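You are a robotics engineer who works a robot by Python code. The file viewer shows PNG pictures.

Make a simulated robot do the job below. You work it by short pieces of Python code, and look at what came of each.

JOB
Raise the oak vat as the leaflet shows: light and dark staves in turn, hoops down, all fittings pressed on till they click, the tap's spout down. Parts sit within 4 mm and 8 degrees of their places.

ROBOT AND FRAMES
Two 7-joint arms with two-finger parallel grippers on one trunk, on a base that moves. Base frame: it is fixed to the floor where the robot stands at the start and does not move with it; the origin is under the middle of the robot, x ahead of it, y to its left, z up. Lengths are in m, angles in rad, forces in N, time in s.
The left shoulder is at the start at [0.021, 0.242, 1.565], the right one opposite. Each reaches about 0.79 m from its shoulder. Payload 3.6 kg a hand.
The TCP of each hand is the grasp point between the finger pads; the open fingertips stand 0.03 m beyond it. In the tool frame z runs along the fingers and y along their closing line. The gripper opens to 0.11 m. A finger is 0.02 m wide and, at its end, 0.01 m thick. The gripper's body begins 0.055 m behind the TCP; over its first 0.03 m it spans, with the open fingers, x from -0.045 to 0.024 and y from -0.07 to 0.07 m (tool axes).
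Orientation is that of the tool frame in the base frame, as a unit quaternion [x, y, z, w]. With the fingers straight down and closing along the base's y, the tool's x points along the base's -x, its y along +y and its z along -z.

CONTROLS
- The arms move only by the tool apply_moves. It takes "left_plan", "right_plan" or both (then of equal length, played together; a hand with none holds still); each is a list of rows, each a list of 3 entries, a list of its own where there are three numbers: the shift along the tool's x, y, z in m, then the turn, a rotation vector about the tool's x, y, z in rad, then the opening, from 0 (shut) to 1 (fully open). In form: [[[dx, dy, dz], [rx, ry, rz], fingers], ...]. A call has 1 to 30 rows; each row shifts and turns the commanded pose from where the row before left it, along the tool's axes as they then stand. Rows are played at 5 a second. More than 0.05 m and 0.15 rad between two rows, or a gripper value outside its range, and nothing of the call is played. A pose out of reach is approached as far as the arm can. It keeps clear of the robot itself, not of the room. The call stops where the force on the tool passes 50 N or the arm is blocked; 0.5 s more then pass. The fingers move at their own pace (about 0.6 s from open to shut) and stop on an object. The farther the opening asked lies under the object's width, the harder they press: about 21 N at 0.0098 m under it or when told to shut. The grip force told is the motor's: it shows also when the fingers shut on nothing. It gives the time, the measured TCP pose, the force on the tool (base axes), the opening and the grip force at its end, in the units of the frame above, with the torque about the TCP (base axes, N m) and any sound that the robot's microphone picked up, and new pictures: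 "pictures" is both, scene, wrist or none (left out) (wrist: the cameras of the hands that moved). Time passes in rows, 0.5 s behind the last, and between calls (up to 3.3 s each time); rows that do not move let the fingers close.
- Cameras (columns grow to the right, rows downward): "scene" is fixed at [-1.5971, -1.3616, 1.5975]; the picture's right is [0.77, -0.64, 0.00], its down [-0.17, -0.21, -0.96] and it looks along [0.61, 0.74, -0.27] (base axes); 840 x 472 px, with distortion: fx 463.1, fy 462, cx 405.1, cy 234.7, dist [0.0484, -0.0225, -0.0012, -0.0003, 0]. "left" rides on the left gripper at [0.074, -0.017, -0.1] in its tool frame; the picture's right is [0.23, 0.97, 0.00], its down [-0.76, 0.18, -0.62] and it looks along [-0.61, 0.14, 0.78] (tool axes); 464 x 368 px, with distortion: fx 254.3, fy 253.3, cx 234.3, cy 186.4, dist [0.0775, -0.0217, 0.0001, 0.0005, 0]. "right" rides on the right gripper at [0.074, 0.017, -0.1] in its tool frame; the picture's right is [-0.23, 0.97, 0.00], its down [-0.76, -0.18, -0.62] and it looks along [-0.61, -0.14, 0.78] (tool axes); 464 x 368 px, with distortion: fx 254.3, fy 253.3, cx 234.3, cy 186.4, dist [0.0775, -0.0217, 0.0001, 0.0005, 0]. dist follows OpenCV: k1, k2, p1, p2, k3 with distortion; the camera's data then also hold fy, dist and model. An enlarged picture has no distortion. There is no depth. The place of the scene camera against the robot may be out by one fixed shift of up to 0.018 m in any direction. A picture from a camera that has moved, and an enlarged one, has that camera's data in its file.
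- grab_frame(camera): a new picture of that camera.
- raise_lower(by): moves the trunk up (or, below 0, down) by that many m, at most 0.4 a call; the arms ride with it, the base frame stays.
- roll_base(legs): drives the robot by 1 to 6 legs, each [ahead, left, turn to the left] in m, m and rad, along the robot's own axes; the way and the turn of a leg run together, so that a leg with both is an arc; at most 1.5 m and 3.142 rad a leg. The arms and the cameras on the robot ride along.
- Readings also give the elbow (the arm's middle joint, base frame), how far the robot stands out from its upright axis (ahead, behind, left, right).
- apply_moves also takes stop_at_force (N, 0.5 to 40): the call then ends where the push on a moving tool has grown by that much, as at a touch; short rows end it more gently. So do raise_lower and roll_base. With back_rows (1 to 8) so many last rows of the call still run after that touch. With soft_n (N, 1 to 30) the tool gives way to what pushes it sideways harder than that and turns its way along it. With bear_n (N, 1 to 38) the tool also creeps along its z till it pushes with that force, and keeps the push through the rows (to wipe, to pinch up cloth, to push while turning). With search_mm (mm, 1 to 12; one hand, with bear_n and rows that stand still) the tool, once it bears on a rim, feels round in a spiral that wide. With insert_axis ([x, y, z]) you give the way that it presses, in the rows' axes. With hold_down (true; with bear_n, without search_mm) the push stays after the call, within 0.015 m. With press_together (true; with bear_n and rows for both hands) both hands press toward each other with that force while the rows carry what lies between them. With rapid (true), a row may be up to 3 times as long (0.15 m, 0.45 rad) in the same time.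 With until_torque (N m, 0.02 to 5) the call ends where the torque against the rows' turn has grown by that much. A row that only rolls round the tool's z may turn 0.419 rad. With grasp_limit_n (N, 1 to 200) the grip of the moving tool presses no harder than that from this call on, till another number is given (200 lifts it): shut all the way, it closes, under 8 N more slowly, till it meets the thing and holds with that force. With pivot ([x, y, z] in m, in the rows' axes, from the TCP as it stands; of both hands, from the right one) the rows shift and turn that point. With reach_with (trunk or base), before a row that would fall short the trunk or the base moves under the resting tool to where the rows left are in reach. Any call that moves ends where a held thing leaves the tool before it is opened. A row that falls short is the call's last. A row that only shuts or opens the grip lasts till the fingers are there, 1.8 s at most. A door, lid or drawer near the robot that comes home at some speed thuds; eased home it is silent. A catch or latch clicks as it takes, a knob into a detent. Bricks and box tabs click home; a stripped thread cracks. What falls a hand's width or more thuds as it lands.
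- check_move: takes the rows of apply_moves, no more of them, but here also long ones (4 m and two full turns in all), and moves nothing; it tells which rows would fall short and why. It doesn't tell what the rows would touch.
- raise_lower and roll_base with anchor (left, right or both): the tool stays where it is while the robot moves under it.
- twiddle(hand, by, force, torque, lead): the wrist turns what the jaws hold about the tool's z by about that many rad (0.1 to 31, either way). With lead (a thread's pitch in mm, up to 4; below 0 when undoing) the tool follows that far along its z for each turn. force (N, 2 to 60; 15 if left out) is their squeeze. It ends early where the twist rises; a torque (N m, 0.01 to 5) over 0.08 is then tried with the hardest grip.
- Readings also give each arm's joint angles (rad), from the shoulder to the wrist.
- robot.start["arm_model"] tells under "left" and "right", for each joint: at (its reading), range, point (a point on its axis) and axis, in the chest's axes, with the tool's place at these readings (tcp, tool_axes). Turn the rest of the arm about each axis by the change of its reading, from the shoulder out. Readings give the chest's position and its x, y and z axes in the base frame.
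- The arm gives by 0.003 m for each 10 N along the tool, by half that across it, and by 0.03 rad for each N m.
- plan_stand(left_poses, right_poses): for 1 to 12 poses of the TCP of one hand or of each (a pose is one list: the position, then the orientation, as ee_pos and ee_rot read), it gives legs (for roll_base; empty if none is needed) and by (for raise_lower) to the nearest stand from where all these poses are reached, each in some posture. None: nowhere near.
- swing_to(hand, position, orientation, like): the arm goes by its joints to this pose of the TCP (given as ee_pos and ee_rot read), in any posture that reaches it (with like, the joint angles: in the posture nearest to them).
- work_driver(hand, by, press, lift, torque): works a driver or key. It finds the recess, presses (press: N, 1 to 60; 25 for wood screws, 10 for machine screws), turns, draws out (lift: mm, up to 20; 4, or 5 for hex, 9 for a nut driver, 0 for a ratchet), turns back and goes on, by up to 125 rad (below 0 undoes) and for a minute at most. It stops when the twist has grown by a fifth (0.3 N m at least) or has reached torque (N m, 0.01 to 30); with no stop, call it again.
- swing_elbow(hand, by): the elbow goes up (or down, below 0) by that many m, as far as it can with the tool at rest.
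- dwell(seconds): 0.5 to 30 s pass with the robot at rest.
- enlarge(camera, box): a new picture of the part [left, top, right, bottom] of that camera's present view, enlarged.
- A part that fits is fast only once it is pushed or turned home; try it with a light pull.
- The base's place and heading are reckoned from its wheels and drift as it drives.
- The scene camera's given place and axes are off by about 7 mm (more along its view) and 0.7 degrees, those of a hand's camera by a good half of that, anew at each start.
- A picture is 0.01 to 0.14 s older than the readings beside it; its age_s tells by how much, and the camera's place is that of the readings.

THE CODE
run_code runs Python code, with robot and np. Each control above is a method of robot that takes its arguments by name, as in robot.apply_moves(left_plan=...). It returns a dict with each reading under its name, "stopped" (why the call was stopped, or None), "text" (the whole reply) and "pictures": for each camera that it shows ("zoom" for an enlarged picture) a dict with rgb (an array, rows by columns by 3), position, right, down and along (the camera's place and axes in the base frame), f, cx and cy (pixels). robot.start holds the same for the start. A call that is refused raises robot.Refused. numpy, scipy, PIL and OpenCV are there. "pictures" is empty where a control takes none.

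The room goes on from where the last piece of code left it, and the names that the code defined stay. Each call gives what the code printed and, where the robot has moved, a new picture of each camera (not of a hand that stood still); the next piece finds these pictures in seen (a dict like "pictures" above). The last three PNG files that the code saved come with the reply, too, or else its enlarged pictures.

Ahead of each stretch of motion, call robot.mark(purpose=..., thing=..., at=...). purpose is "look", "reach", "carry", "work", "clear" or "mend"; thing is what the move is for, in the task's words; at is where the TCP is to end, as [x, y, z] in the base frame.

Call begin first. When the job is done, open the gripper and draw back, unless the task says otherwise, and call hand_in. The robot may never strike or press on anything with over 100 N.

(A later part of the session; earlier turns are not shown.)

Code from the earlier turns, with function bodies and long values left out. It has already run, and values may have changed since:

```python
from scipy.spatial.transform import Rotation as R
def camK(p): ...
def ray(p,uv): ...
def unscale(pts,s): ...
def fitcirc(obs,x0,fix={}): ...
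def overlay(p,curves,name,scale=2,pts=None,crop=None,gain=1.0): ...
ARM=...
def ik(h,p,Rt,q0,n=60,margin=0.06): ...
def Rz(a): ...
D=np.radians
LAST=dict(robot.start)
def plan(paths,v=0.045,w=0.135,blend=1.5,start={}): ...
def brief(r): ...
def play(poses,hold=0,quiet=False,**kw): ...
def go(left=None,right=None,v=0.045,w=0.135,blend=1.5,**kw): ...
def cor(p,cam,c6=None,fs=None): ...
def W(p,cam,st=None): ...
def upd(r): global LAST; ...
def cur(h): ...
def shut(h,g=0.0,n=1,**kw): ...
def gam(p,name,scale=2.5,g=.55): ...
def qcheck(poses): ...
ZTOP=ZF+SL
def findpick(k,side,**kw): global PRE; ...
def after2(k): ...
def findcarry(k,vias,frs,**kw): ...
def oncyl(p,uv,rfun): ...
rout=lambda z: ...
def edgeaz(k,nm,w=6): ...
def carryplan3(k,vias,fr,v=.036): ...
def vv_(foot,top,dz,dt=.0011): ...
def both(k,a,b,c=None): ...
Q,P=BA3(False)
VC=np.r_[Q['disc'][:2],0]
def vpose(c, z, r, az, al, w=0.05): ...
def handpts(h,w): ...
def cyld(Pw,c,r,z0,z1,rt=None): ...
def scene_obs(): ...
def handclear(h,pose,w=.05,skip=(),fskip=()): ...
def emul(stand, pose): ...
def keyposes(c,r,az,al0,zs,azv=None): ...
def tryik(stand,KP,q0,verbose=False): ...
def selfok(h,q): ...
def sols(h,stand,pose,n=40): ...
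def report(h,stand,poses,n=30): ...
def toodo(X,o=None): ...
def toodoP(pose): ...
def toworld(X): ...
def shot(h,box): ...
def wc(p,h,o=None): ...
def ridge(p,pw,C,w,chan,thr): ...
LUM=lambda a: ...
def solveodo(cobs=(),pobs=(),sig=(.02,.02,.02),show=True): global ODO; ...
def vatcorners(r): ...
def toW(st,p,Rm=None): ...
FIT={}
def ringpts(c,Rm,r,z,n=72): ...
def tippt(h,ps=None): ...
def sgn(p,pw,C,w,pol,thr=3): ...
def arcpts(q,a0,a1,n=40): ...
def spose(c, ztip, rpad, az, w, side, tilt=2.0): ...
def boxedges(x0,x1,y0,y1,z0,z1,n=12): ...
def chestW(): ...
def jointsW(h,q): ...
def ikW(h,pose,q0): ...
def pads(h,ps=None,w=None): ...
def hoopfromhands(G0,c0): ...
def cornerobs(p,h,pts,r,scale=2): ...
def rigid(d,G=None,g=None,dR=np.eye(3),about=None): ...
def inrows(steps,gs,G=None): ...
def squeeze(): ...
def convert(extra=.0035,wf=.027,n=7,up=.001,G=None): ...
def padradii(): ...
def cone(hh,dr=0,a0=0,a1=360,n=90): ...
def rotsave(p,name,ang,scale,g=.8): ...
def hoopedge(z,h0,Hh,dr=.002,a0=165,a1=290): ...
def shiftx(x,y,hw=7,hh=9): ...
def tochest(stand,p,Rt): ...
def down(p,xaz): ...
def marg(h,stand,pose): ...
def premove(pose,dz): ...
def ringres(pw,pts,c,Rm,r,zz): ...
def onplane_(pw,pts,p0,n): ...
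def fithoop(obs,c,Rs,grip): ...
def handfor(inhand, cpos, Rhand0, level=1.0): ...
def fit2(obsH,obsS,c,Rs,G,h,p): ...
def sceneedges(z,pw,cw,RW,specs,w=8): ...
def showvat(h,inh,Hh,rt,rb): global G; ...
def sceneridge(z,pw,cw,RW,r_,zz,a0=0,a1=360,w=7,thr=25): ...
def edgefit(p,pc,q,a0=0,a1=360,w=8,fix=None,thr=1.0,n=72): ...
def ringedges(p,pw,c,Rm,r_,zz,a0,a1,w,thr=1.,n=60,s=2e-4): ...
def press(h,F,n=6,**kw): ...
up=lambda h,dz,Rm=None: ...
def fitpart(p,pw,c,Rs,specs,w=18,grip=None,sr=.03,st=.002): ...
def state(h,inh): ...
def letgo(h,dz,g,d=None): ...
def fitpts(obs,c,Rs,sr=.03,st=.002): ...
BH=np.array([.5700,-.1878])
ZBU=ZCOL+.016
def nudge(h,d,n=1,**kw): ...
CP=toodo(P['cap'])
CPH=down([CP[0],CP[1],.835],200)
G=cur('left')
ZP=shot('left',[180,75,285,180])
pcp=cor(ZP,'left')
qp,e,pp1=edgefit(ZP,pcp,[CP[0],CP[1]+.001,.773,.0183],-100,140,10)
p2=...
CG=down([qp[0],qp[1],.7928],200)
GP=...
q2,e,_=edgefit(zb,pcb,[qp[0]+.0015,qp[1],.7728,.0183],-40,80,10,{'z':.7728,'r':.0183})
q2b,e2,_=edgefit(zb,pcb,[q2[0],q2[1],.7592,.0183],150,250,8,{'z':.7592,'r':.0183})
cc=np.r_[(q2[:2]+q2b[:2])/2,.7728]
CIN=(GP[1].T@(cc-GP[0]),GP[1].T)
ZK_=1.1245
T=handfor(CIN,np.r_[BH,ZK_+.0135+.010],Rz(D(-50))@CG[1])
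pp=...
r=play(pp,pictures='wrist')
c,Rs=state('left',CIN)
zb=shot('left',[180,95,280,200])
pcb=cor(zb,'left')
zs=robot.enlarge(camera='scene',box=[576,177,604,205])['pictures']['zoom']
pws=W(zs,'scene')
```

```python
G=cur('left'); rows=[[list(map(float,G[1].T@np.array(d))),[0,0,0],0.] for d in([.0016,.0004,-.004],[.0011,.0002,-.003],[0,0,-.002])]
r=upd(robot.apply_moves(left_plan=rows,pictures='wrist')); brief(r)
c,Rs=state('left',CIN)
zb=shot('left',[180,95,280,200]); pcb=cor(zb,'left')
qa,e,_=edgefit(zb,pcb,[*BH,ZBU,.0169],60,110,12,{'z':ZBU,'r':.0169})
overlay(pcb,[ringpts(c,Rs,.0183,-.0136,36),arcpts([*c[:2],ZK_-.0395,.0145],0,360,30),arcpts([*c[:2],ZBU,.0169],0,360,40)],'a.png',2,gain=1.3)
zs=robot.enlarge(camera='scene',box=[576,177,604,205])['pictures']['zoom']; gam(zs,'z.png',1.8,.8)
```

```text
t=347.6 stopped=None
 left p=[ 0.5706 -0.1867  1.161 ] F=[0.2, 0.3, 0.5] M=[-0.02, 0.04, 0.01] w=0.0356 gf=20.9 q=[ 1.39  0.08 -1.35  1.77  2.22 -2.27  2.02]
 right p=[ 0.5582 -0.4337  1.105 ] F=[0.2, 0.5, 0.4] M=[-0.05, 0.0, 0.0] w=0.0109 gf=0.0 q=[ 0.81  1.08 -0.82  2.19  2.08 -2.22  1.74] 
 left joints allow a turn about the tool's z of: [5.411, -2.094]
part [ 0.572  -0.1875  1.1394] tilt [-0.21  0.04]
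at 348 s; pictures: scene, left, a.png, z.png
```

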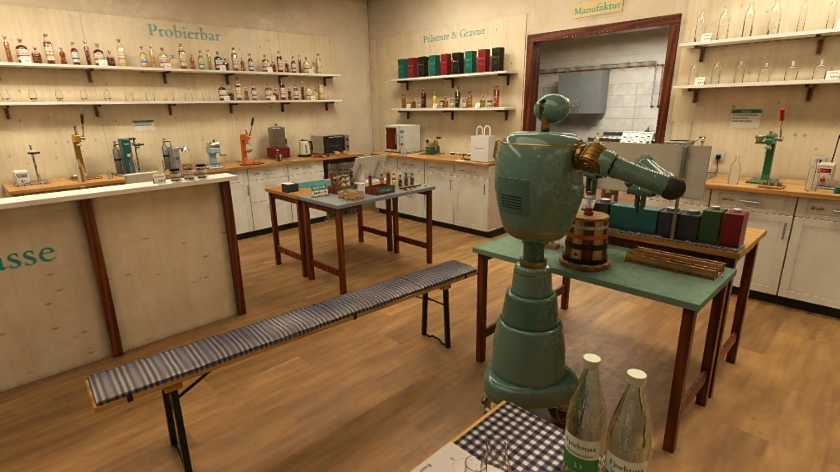

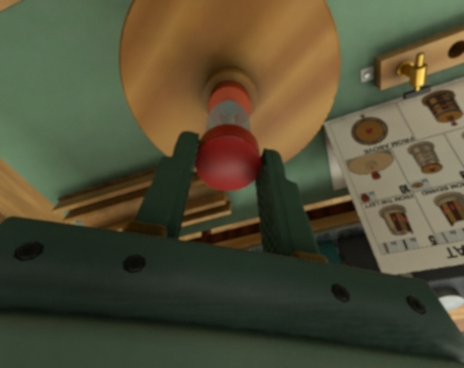

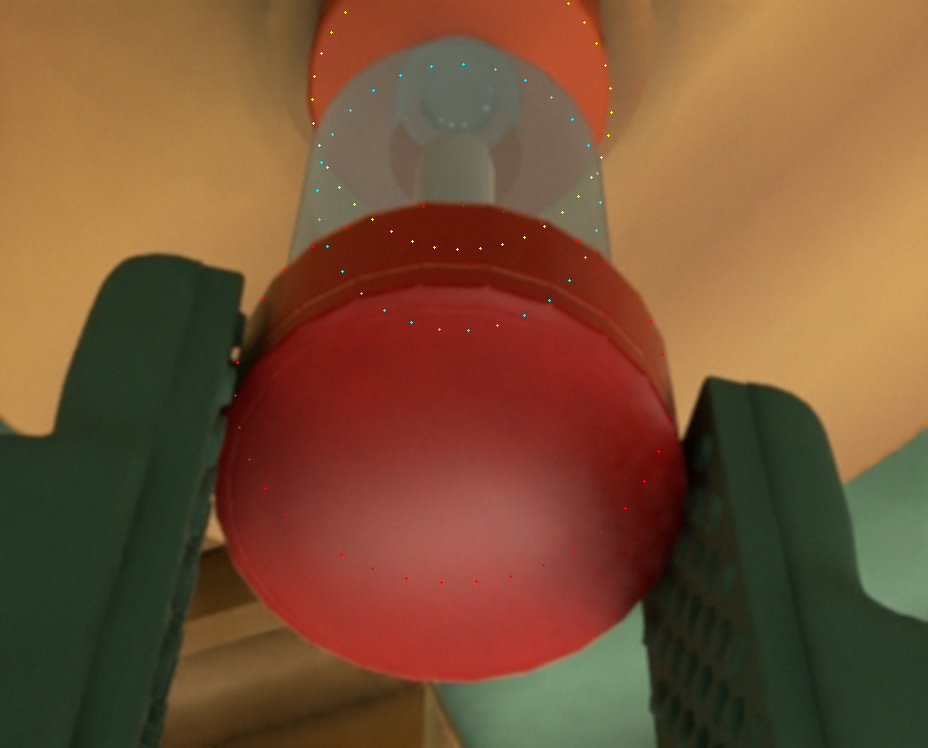

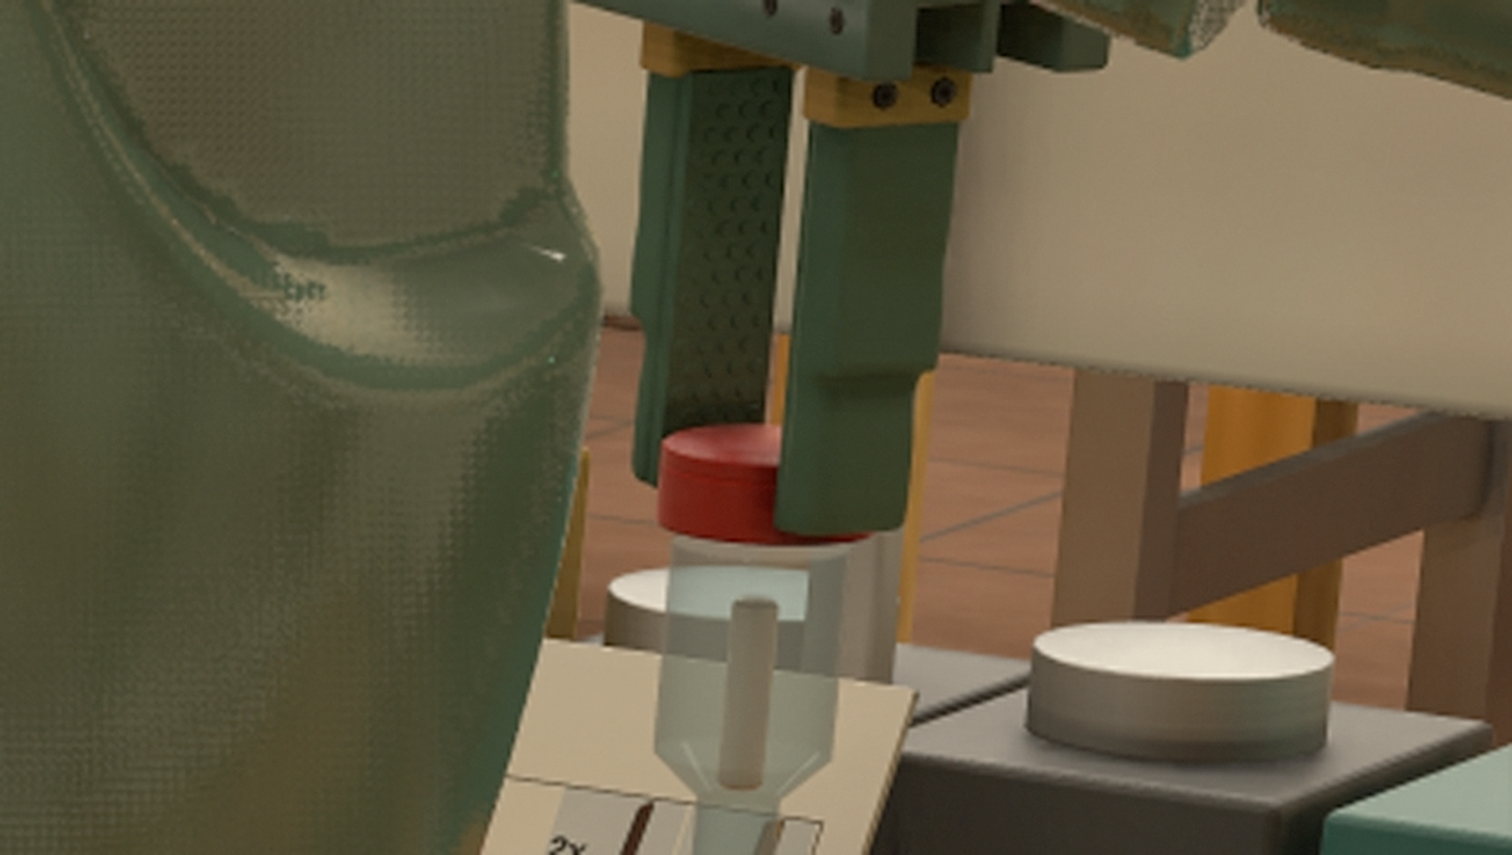

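```python
robot.mark(purpose='work',thing='red cap',at=[0.5695,-0.187,1.148])
G=cur('left'); rows=[[list(map(float,G[1].T@np.array(d))),[0,0,0],0.] for d in([-.0012,.0002,-.001],[0,0,-.002],[0,0,-.002],[0,0,-.002])]
r=upd(robot.apply_moves(left_plan=rows,stop_at_force=5)); brief(r)
c,Rs=state('left',CIN)
if not r['stopped']:
    r=press('left',20,7,pictures='wrist'); c,Rs=state('left',CIN)
zs=robot.enlarge(camera='scene',box=[576,177,604,205])['pictures']['zoom']; gam(zs,'z.png',1.8,.8)
```

```text
t=348.9 stopped=stopped in row 4 (left hand): the force on the tool changed by as much as was asked; the commanded pose now lies on the row's line, as far along as the tool got
 left p=[ 0.5687 -0.1864  1.1581] F=[-0.3, 0.1, 0.5] M=[-0.05, -0.04, -0.02] w=0.0356 gf=20.8 q=[ 1.38  0.08 -1.35  1.78  2.21 -2.29  2.04]
 right p=[ 0.5581 -0.4337  1.105 ] F=[-0.6, 1.1, 0.3] M=[0.03, 0.02, 0.04] w=0.0109 gf=0.0 q=[ 0.81  1.08 -0.82  2.19  2.09 -2.22  1.74] 
 left joints allow a turn about the tool's z of: [5.411, -2.094] | stopped in row 4 (left hand): the force on the tool changed by as much as was asked; the commanded pose now lies on the row's line, as far along as the tool got
part [ 0.5702 -0.1873  1.1363] tilt [-0.24 -0.01]
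at 349 s; pictures: scene, left, z.png
```

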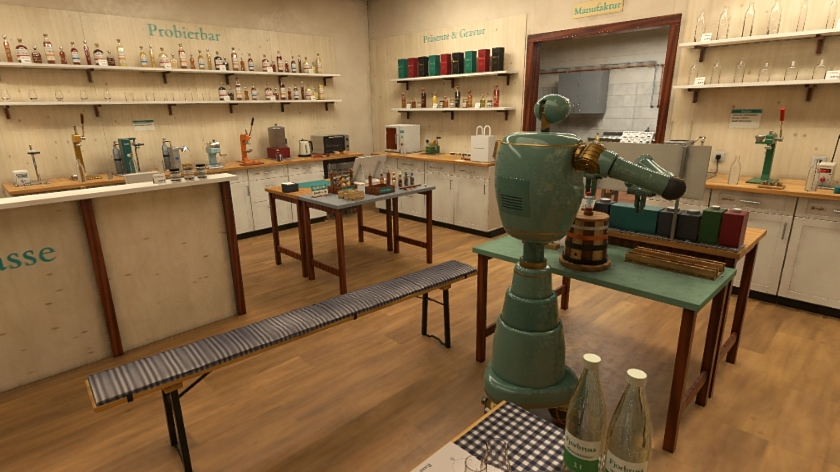

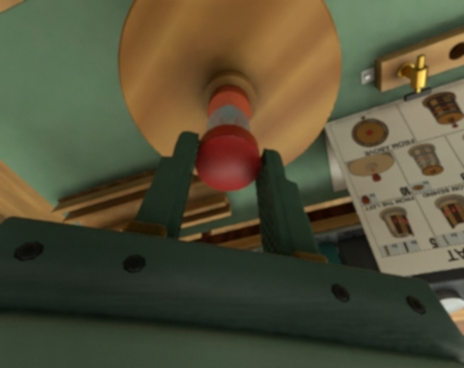

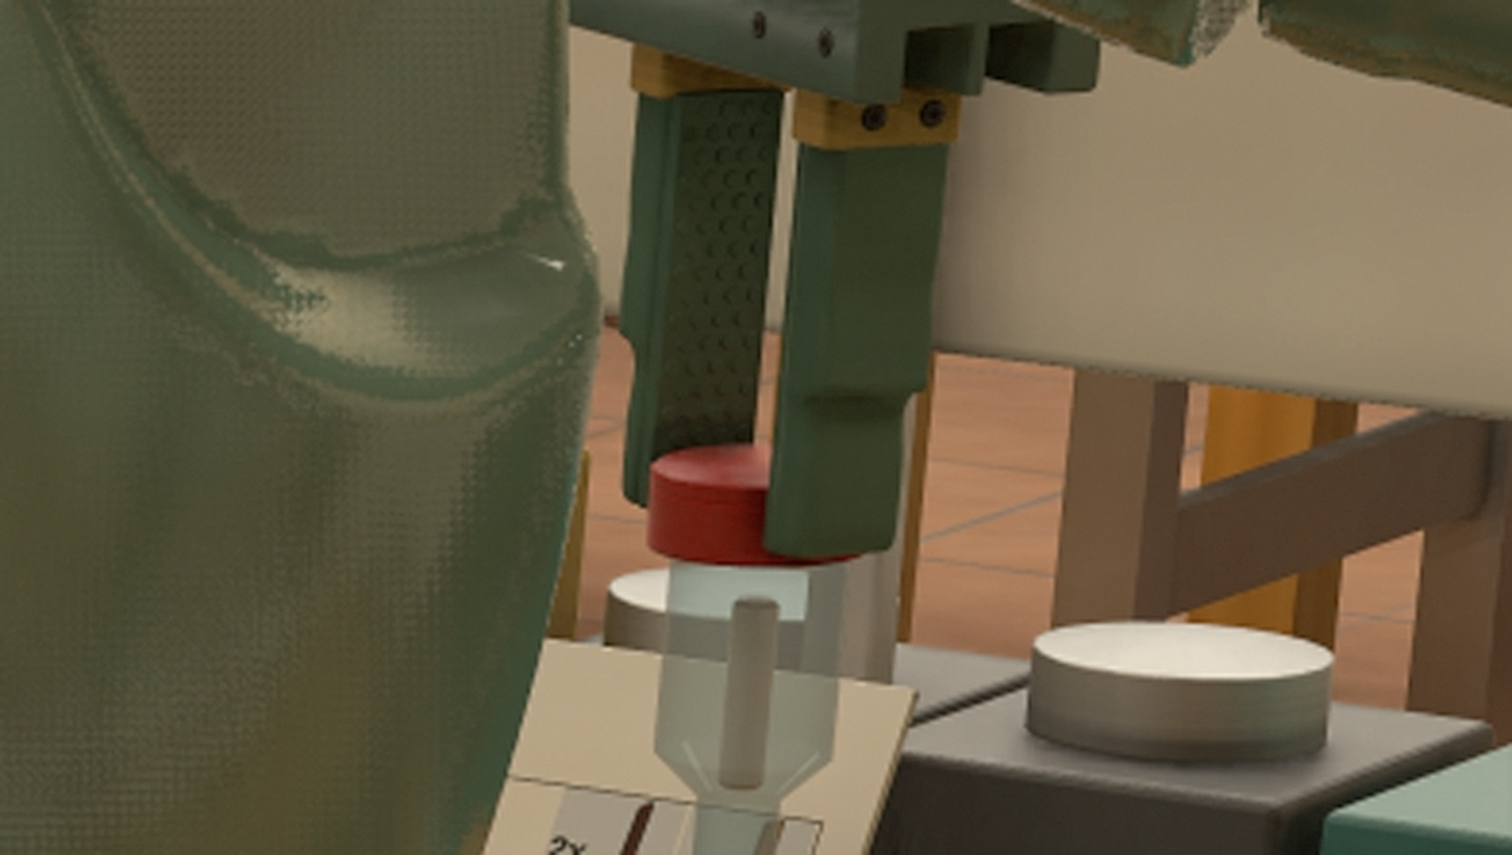

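```python
zb=shot('left',[185,85,280,175]); pcb=cor(zb,'left')
qa,e,pa=edgefit(zb,pcb,[*c[:2],ZBU,.0169],50,250,10,{'z':ZBU}); print('bung',qa,e,len(pa))
qc_,e,pa=edgefit(zb,pcb,[*c[:2],c[2]-.0136,.0183],95,205,6,{'z':c[2]-.0136,'r':.0183}); print('cap',qc_,e,len(pa), (qc_[:2]-qa[:2])*1e3)
L=np.array([[*(qa[:2]+s*.0145*np.array([.286,.955])),zz] for s in(-1,1) for zz in np.linspace(1.087,1.122,8)])
overlay(pcb,[arcpts(qc_,0,360,36),arcpts(qa,0,360,40),L],'a.png',2,gain=1.3)
```

```text
bung [ 0.5702 -0.1877  1.0604  0.0168] 8.383013172393025e-05 54
cap [ 0.5701 -0.1873  1.1227  0.0183] 5.914147208549594e-05 69 [-0.0915  0.3778]
at 349 s; pictures: a.png
```

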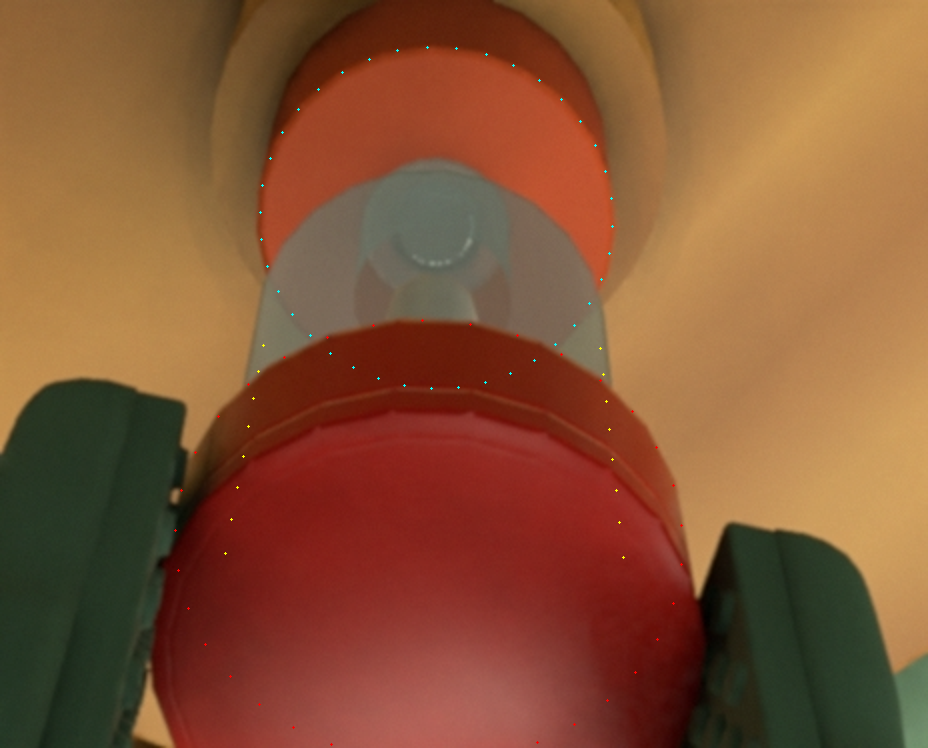

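```python
G=cur('left'); rows=[[list(map(float,G[1].T@np.array(d))),[0,0,0],0.] for d in([.0001,-.0006,.0003],[0,0,0],[0,0,-.0015],[0,0,-.002],[0,0,-.002])]
r=upd(robot.apply_moves(left_plan=rows,stop_at_force=5)); brief(r)
c,Rs=state('left',CIN)
if c[2]<1.1345:
    r=press('left',20,7,pictures='wrist'); c,Rs=state('left',CIN)
zs=robot.enlarge(camera='scene',box=[576,177,604,205])['pictures']['zoom']; gam(zs,'z.png',1.8,.8)
```

```text
t=350.3 stopped=None
 left p=[ 0.5702 -0.1864  1.1517] F=[0.1, 0.1, 1.6] M=[-0.01, 0.03, -0.06] w=0.0356 gf=20.7 q=[ 1.37  0.08 -1.35  1.78  2.2  -2.28  2.03]
 right p=[ 0.5581 -0.4336  1.105 ] F=[0.6, 1.2, 0.2] M=[-0.01, -0.02, -0.04] w=0.0109 gf=0.1 q=[ 0.81  1.08 -0.82  2.19  2.09 -2.22  1.74] 
 left joints allow a turn about the tool's z of: [5.411, -2.094]
part [ 0.5714 -0.1876  1.1298] tilt [-0.16  0.  ]
t=351.8 stopped=None
 left p=[ 0.5689 -0.1883  1.1461] F=[0.8, 0.9, 17.3] M=[0.03, -0.06, 0.0] w=0.0356 gf=21.4 q=[ 1.35  0.08 -1.35  1.78  2.16 -2.27  2.02]
 right p=[ 0.5568 -0.4333  1.1058] F=[-0.1, -0.2, 0.1] M=[0.0, -0.01, 0.0] w=0.0109 gf=0.2 q=[ 0.81  1.08 -0.82  2.19  2.09 -2.22  1.74] 
 left joints allow a turn about the tool's z of: [5.236, -2.094] | heard: snap
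part [ 0.5702 -0.1891  1.1234] tilt [-0.44  0.26]
at 352 s; pictures: scene, left, z.png
```

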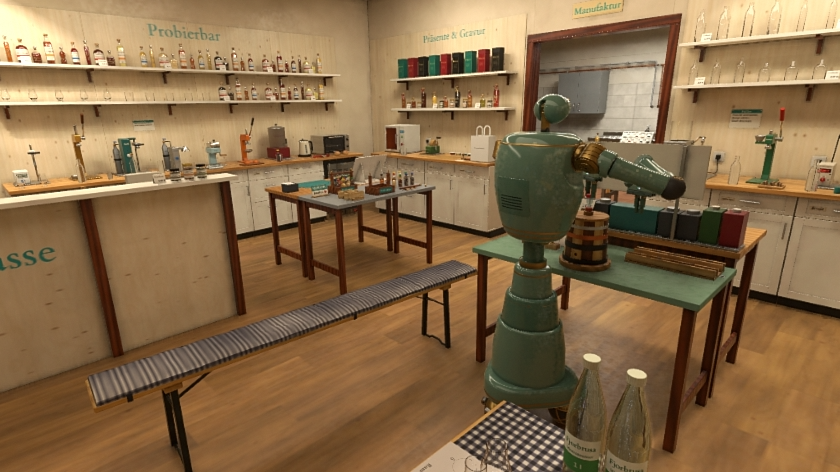

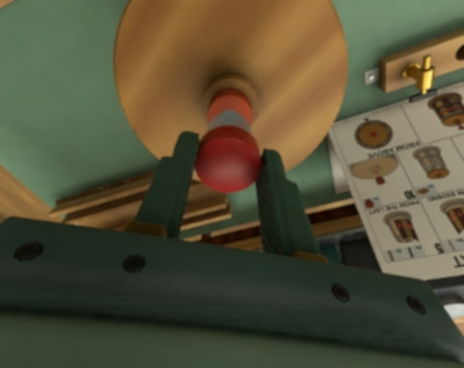

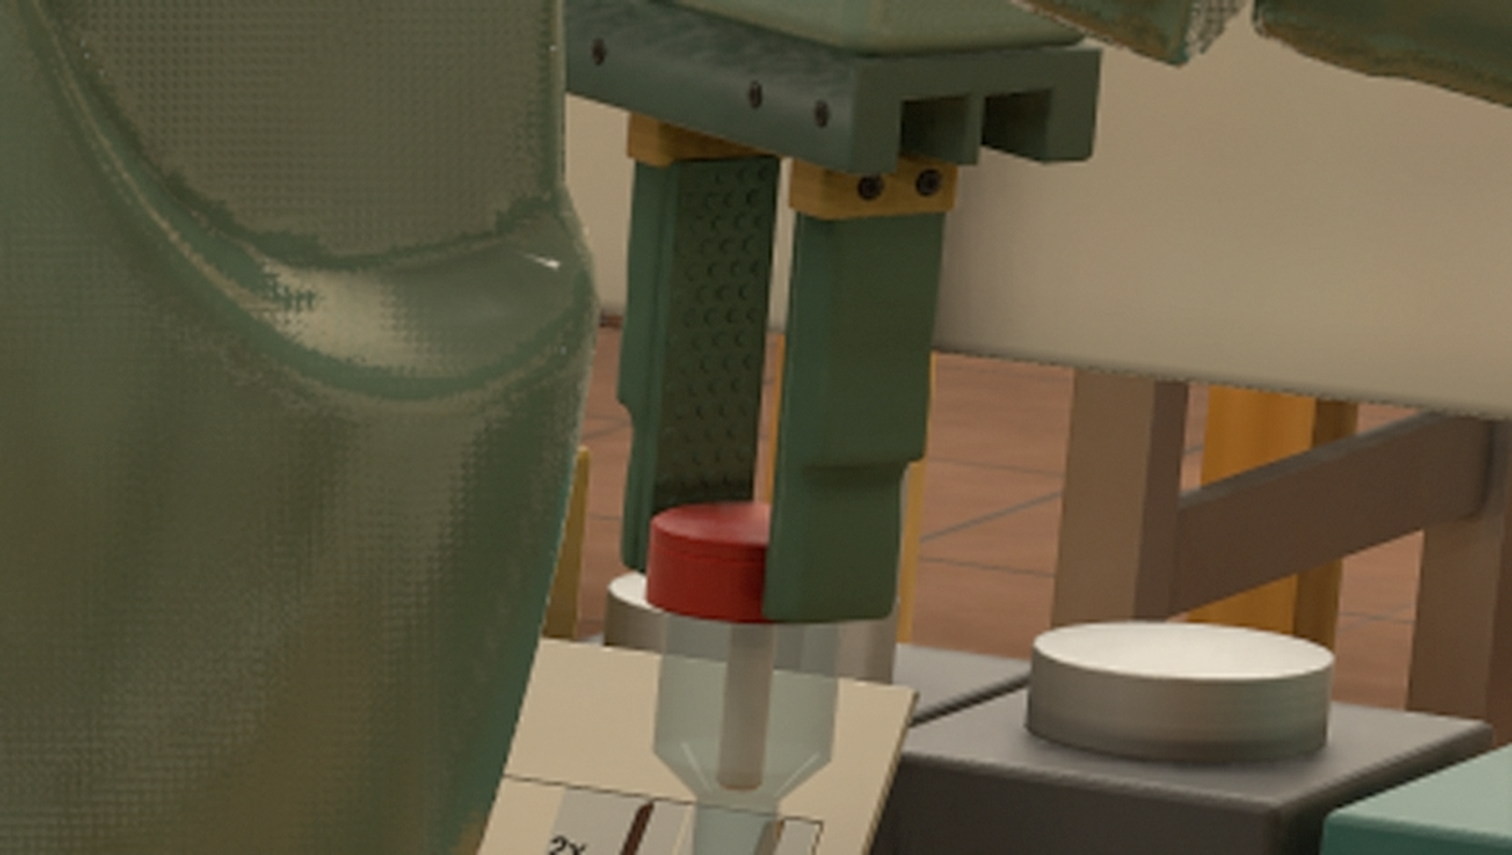

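```python
def cylsil(pw,a,b,r_,n=8):
    o=camK(pw)[3]; u=(b-a)/np.linalg.norm(b-a); out=[]
    for s in np.linspace(0,1,n):
        X=a+(b-a)*s; d=o-X; d-=u*(d@u); L=np.linalg.norm(d); d/=L; t=np.cross(u,d)
        for sg in(-1,1): out.append(X+r_*(d*r_/L+sg*t*np.sqrt(1-(r_/L)**2)))
    return np.array(out)
def disc(c,u,r_,n=20):
    u=u/np.linalg.norm(u); a=np.cross(u,[0.3,0.5,.8]); a/=np.linalg.norm(a); b=np.cross(u,a); t=np.arange(n)*2*np.pi/n
    return c+r_*(np.cos(t)[:,None]*a+np.sin(t)[:,None]*b)
def tri2(obs):
    A=np.zeros((3,3)); b=np.zeros(3)
    for pw,uv in obs:
        o,v=ray(pw,unscale(np.array([uv],float),2)); M=np.eye(3)-np.outer(v[0],v[0]); A+=M; b+=M@o
    return np.linalg.solve(A,b)
for n,a,b in[('spout tip',(196,161),(224,553)),('body end1',(203,308),(397,535)),('stem end',(215,548),(788,497))]:
    print(n,tri2([(FIT['L5'],a),(FIT['L1'],b)]))
TP=dict(rb=.0105,b0=-.015,b1=.015,rs=.0047,s1=.031,rn=.0078,rf=.013,Lf=.0395,Ls=.022,h0=-.024,h1=-.033,hl=.024)
def tapcurves(pw,B,Rt,tp=TP):
    # Rt columns: s (shank), d (spout), t
    s,d,t=Rt.T; cv=[np.r_[cylsil(pw,B+d*tp['b0'],B+d*tp['b1'],tp['rb']),disc(B+d*tp['b1'],d,tp['rb']),disc(B+d*tp['b0'],d,tp['rb'])],
       np.r_[cylsil(pw,B+d*tp['b1'],B+d*tp['s1'],tp['rs'],5),disc(B+d*tp['s1'],d,tp['rs'],10)],
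       np.r_[cylsil(pw,B+s*.011,B+s*(tp['Lf']-.003),tp['rn'],6),disc(B+s*tp['Lf'],s,tp['rf']),disc(B+s*(tp['Lf']-.003),s,tp['rf'])],
       np.array([B+d*a+t*b+s*c_ for a in(tp['h0'],tp['h1']) for b in np.linspace(-1,1,5)*tp['hl'] for c_ in(-.005,.005)])]
    return cv
def tapR(yaw): d=np.array([-np.cos(yaw),-np.sin(yaw),0]); s=np.array([0,0,-1.]); return np.c_[s,d,np.cross(s,d)]
TB=np.array([.6888,.0823,.830])
for k in('L5','L1'): overlay(FIT[k],tapcurves(FIT[k],TB,tapR(D(4))),k+'.png',2,gain=1.1)
```

```text
spout tip [0.6578 0.0811 0.8323]
body end1 [0.6756 0.0823 0.8323]
stem end [0.7115 0.0848 0.8325]
at 352 s; pictures: L5.png, L1.png
```

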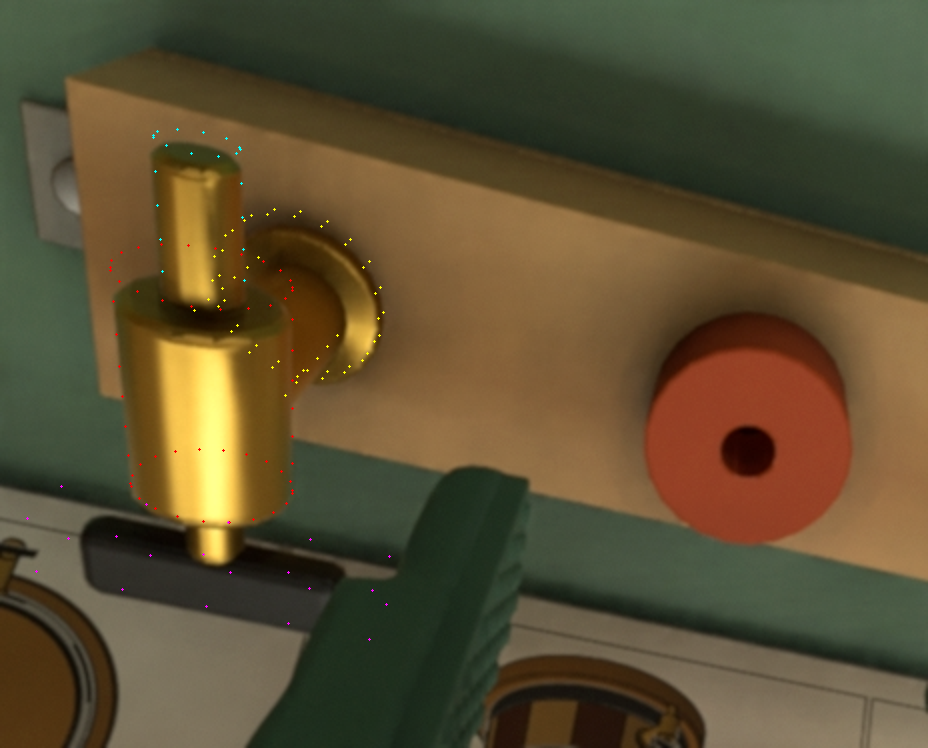

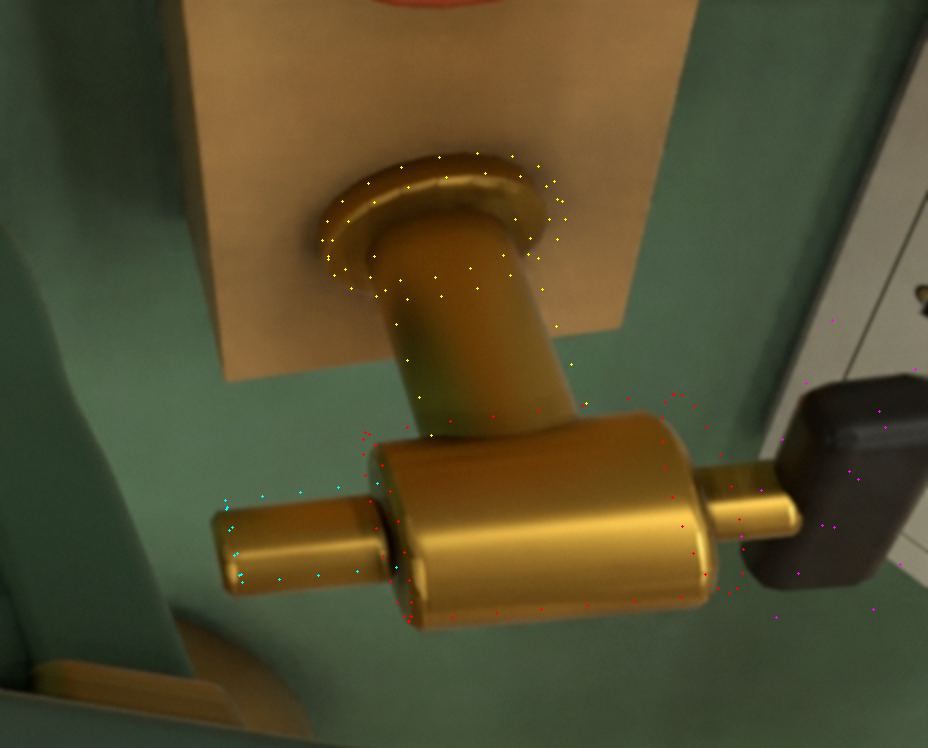

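```python
TP=dict(rb=.0098,b0=-.0145,b1=.0145,rs=.0046,s1=.0315,rn=.008,rf=.0125,Lf=.042,Ls=.018,h0=-.0225,h1=-.031,hl=.018)
TB=np.array([.6892,.0832,.8323])
AZT=D(184.2); nT=np.array([np.cos(AZT),np.sin(AZT),0]); HOLE=np.r_[VC[:2],.840]+nT*.1012
def inspose(back,pitch=0.,hole=HOLE,zB=-.007):
    s=-nT*np.cos(pitch)+np.array([0,0,-1.])*np.sin(pitch); d=np.array([0,0,-1.])*np.cos(pitch)+nT*np.sin(pitch); Rm=np.c_[d,np.cross(s,d),s]
    return hole-s*(back+TP['Lf']+zB),Rm
def steady(az,r_=.078,dz=0): a=D(az); return down([VC[0]+r_*np.cos(a),VC[1]+r_*np.sin(a),ZTOP+.0115+.03+dz],az)
def margL(stand,pose):
    m=ARM['left']; best=(-1,None)
    for q0 in([.3,.4,-.5,1.2,1.2,-1.,1.],[.2,.3,0,1.2,0,-.8,0],[.3,.5,-.8,1.3,.5,-.9,.5],[0,.3,.3,1.4,-.3,-.7,0]):
        q,e=ik('left',*tochest(stand,*pose),np.array(q0,float),60,0.)
        if e<5e-4 and selfok('left',q)>0:
            mg=min((q-m['rng'][:,0]).min(),(m['rng'][:,1]-q).min())
            if mg>best[0]: best=(mg,q)
    return best
for st in[(.16,-.47,35,1.35),(.14,-.44,30,1.35),(.10,-.40,30,1.35),(.15,-.42,20,1.35),(.12,-.45,45,1.35),(.10,-.36,25,1.35),(.2,-.5,40,1.35),(.08,-.33,20,1.35),(.14,-.44,30,1.28)]:
    s_=(st[0],st[1],D(st[2]),st[3]); o=[margL(s_,inspose(b)) for b in(.06,0)]; rr=marg('right',s_,steady(220))
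    print(st,[(round(a,2),None if q is None else q.round(1).tolist()) for a,q in o],'R',round(rr[0],2),None if rr[1] is None else rr[1].round(1), 'col-wrist',np.hypot(*(inspose(.06)[0]-.19*inspose(.06)[1][:,2])[:2]-st[:2]).round(2))
```

```text
(0.16, -0.47, 35, 1.35) [(np.float64(0.67), [-0.2, 0.3, -0.6, 1.2, -0.0, 0.8, -0.3]), (np.float64(0.57), [-0.0, 0.2, -0.6, 1.1, 0.0, 0.8, -0.3])] R 0.56 [ 1.   0.2 -1.2  1.6  1.8 -2.3  2. ] col-wrist 0.26
(0.14, -0.44, 30, 1.35) [(np.float64(0.55), [-0.2, 0.1, -0.5, 1.2, -0.1, 0.8, -0.3]), (np.float64(0.47), [-0.1, 0.1, -0.5, 1.1, -0.1, 0.7, -0.3])] R 0.56 [ 1.   0.2 -1.2  1.6  1.8 -2.3  1.9] col-wrist 0.23
(0.1, -0.4, 30, 1.35) [(np.float64(0.39), [-0.2, -0.0, -0.4, 1.1, -0.2, 0.8, -0.3]), (np.float64(0.31), [-0.0, -0.1, -0.4, 0.9, -0.2, 0.8, -0.3])] R 0.6 [ 1.   0.3 -1.1  1.6  1.8 -2.3  1.8] col-wrist 0.21
(0.15, -0.42, 20, 1.35) [(np.float64(0.43), [-0.4, 0.0, -0.2, 1.3, -0.3, 0.9, -0.3]), (np.float64(0.39), [-0.3, -0.0, -0.2, 1.2, -0.3, 0.8, -0.2])] R 0.4 [ 1.   0.  -1.2  1.5  1.8 -2.3  1.8] col-wrist 0.21
(0.12, -0.45, 45, 1.35) [(np.float64(0.55), [0.1, 0.2, -0.9, 1.0, 0.1, 0.8, -0.3]), (np.float64(0.4), [0.2, -0.0, -0.9, 0.8, 0.1, 0.8, -0.3])] R 0.62 [ 1.   0.5 -1.1  1.8  1.9 -2.2  2. ] col-wrist 0.25
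(0.1, -0.36, 25, 1.35) [(-1, None), (-1, None)] R 0.6 [ 1.   0.3 -1.2  1.7  1.9 -2.3  1.7] col-wrist 0.17
(0.2, -0.5, 40, 1.35) [(np.float64(0.8), [-0.1, 0.4, -0.8, 1.2, 0.1, 0.9, -0.3]), (np.float64(0.7), [0.1, 0.3, -0.8, 1.1, 0.1, 0.8, -0.3])] R 0.54 [ 1.   0.1 -1.2  1.6  1.8 -2.3  2.1] col-wrist 0.29
(0.08, -0.33, 20, 1.35) [(-1, None), (-1, None)] R 0.61 [ 1.1  0.3 -1.2  1.6  1.8 -2.3  1.6] col-wrist 0.16
(0.14, -0.44, 30, 1.28) [(np.float64(0.61), [-0.4, 0.2, -0.5, 1.6, -0.0, 0.5, -0.3]), (np.float64(0.54), [-0.2, 0.1, -0.5, 1.5, 0.0, 0.4, -0.2])] R 0.55 [ 1.3  0.2 -1.3  1.6  2.1 -2.3  2. ] col-wrist 0.23
at 352 s; pictures: none, as the robot has not moved
```

```python
TG=down(TB+[0,0,-.007],184)
def tow(st): return (st[0],st[1],D(st[2]),st[3])
def emul2(stand,pose):
    x0,y0,t0=LAST['robot x, y, heading']; M=Rz(t0-stand[2]); return M@(pose[0]-[stand[0],stand[1],0])+[x0,y0,0],M@pose[1]
for st in[(.18,-.485,38,1.35),(.2,-.5,40,1.35),(.22,-.52,50,1.35),(.2,-.48,25,1.35)]:
    s_=tow(st); report('left',s_,[inspose(.06),inspose(0)],n=25)
    tg=toodoP(TG); a=emul2(s_,inspose(.09)); b=emul2(s_,inspose(0))
    pp=plan({'left':[([.65,.05,1.0],tg[1],.3),(tg[0],tg[1],.3),(tg[0]+[0,0,.06],tg[1],0.),(a[0]+[0,0,.02],a[1],0.),(b[0],b[1],0.)]},v=.05,w=.15,blend=.5)
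    print(st,len(pp['left']),qcheck(pp)[:700])
```

```text
l 0  | +1: m=0.89 [ 0.1  0.5 -1.2  1.2  0.6  1.  -0.7] | -1: m=0.24 [-0.3 -0.2  0.1  1.2  2.4 -1.1 -2.2]
l 1  | +1: m=0.78 [ 0.3  0.4 -1.3  1.1  0.8  1.  -0.7] | -1: m=0.20 [-0.1 -0.2  0.1  1.1  2.4 -1.  -2.3]
(0.18, -0.485, 38, 1.35) 26 every row is in reach
l 0  | +1: m=0.91 [ 0.1  0.5 -1.2  1.2  0.5  1.  -0.6] | -1: m=0.33 [-0.3 -0.1  0.1  1.2  2.5 -1.1 -2.2]
l 1  | +1: m=0.83 [ 0.4  0.4 -1.6  1.1  0.9  1.1 -0.7] | -1: m=0.33 [-0.1 -0.1 -0.1  1.1  2.5 -0.9 -2.3]
(0.2, -0.5, 40, 1.35) 26 every row is in reach
l 0  | +1: m=0.90 [ 0.3  0.5 -1.4  1.1  0.5  1.  -0.5] | -1: m=0.37 [-0.2 -0.  -0.   1.1  2.4 -1.1 -2.1]
l 1  | +1: m=0.75 [ 0.4  0.3 -1.4  1.   0.5  0.9 -0.4] | -1: m=0.31 [-0.  -0.1 -0.1  1.   2.4 -1.  -2.2]
(0.22, -0.52, 50, 1.35) 26 every row is in reach
l 0  | +1: m=0.95 [-0.2  0.5 -1.   1.3  0.6  1.1 -0.8] | -1: m=0.04 [-0.4 -0.   0.1  1.3  2.8 -1.  -2.5]
l 1  | +1: m=0.93 [ 0.1  0.5 -1.2  1.2  0.8  1.1 -0.8] | -1: m=0.08 [ 0.2  0.6 -1.4  1.2 -1.5 -1.3  2.9]
(0.2, -0.48, 25, 1.35) 25 every row is in reach
at 352 s; pictures: scene
```

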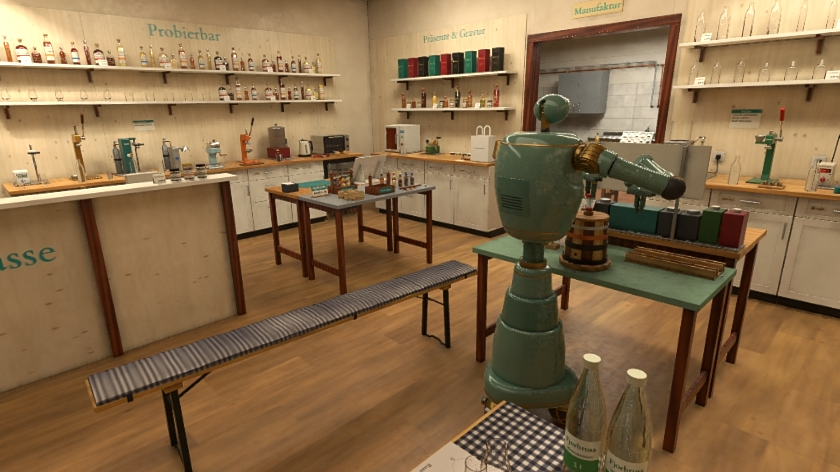

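```python
robot.mark(purpose='clear',thing='red cap',at=[0.569,-0.188,1.18])
r=letgo('left',.0085,.48)
tg=toodoP(TG); G=cur('left')
robot.mark(purpose='reach',thing='tap',at=list(map(float,tg[0])))
pp=plan({'left':[(G[0]+[0,0,.032],None,.48),(G[0]+[.035,.09,.03],Rz(D(12))@G[1],.4),([.675,.06,1.0],tg[1],.34),(tg[0]+[0,0,.062],tg[1],.34)]},v=.04,w=.11,blend=1.5); print(len(pp['left']),qcheck(pp))
print([handclear('left',(toworld(x),Rm),g*.11,skip=('black','copper','lock','bung','cap'))[0] for x,Rm,g in pp['left']])
r=play(pp,pictures='wrist')
ZT1=shot('left',[160,50,310,200]); pwt=wc(ZT1,'left'); overlay(pwt,tapcurves(pwt,TB,tapR(D(4)),TP),'a.png',2,gain=1.2)
zs=robot.enlarge(camera='scene',box=[555,185,620,275])['pictures']['zoom']; gam(zs,'z.png',1.8,.8)
```

```text
t=352.7 stopped=None
 left p=[ 0.5702 -0.186   1.1467] F=[0.4, -0.2, 0.1] M=[0.0, 0.01, 0.01] w=0.0530 gf=0.0 q=[ 1.36  0.08 -1.36  1.78  2.17 -2.26  2.02]
 right p=[ 0.558  -0.4329  1.1053] F=[0.4, 0.5, -0.5] M=[0.01, 0.0, -0.02] w=0.0109 gf=0.0 q=[ 0.81  1.08 -0.82  2.19  2.09 -2.22  1.75] 
 left joints allow a turn about the tool's z of: [5.411, -2.094]
15 every row is in reach
[('vat', 102), ('vat', 115), ('vat', 132), ('vat', 133), ('vat', 128), ('vat', 107), ('vat', 83), ('vat', 74), ('vat', 85), ('vat', 103), ('vat', 106), ('tap', 99), ('tap', 61), ('tap', 26), ('tap', 13)]
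t=356.0 stopped=None
 left p=[0.6892 0.0787 0.8882] F=[-0.8, 0.7, 0.2] M=[0.02, -0.01, 0.03] w=0.0384 gf=0.1 q=[ 0.74  0.59 -1.1   1.42  1.4  -1.67  1.35]
 right p=[ 0.5579 -0.4328  1.1052] F=[-0.1, -0.8, -0.1] M=[-0.01, -0.03, -0.04] w=0.0109 gf=0.0 q=[ 0.81  1.08 -0.82  2.19  2.09 -2.22  1.74] 
 left joints allow a turn about the tool's z of: [4.363, -2.269]
 err left [1.1 1.8 0.8] mm [ 0.27  0.38 -0.5 ] deg; rows 14
at 356 s; pictures: scene, left, a.png, z.png
```

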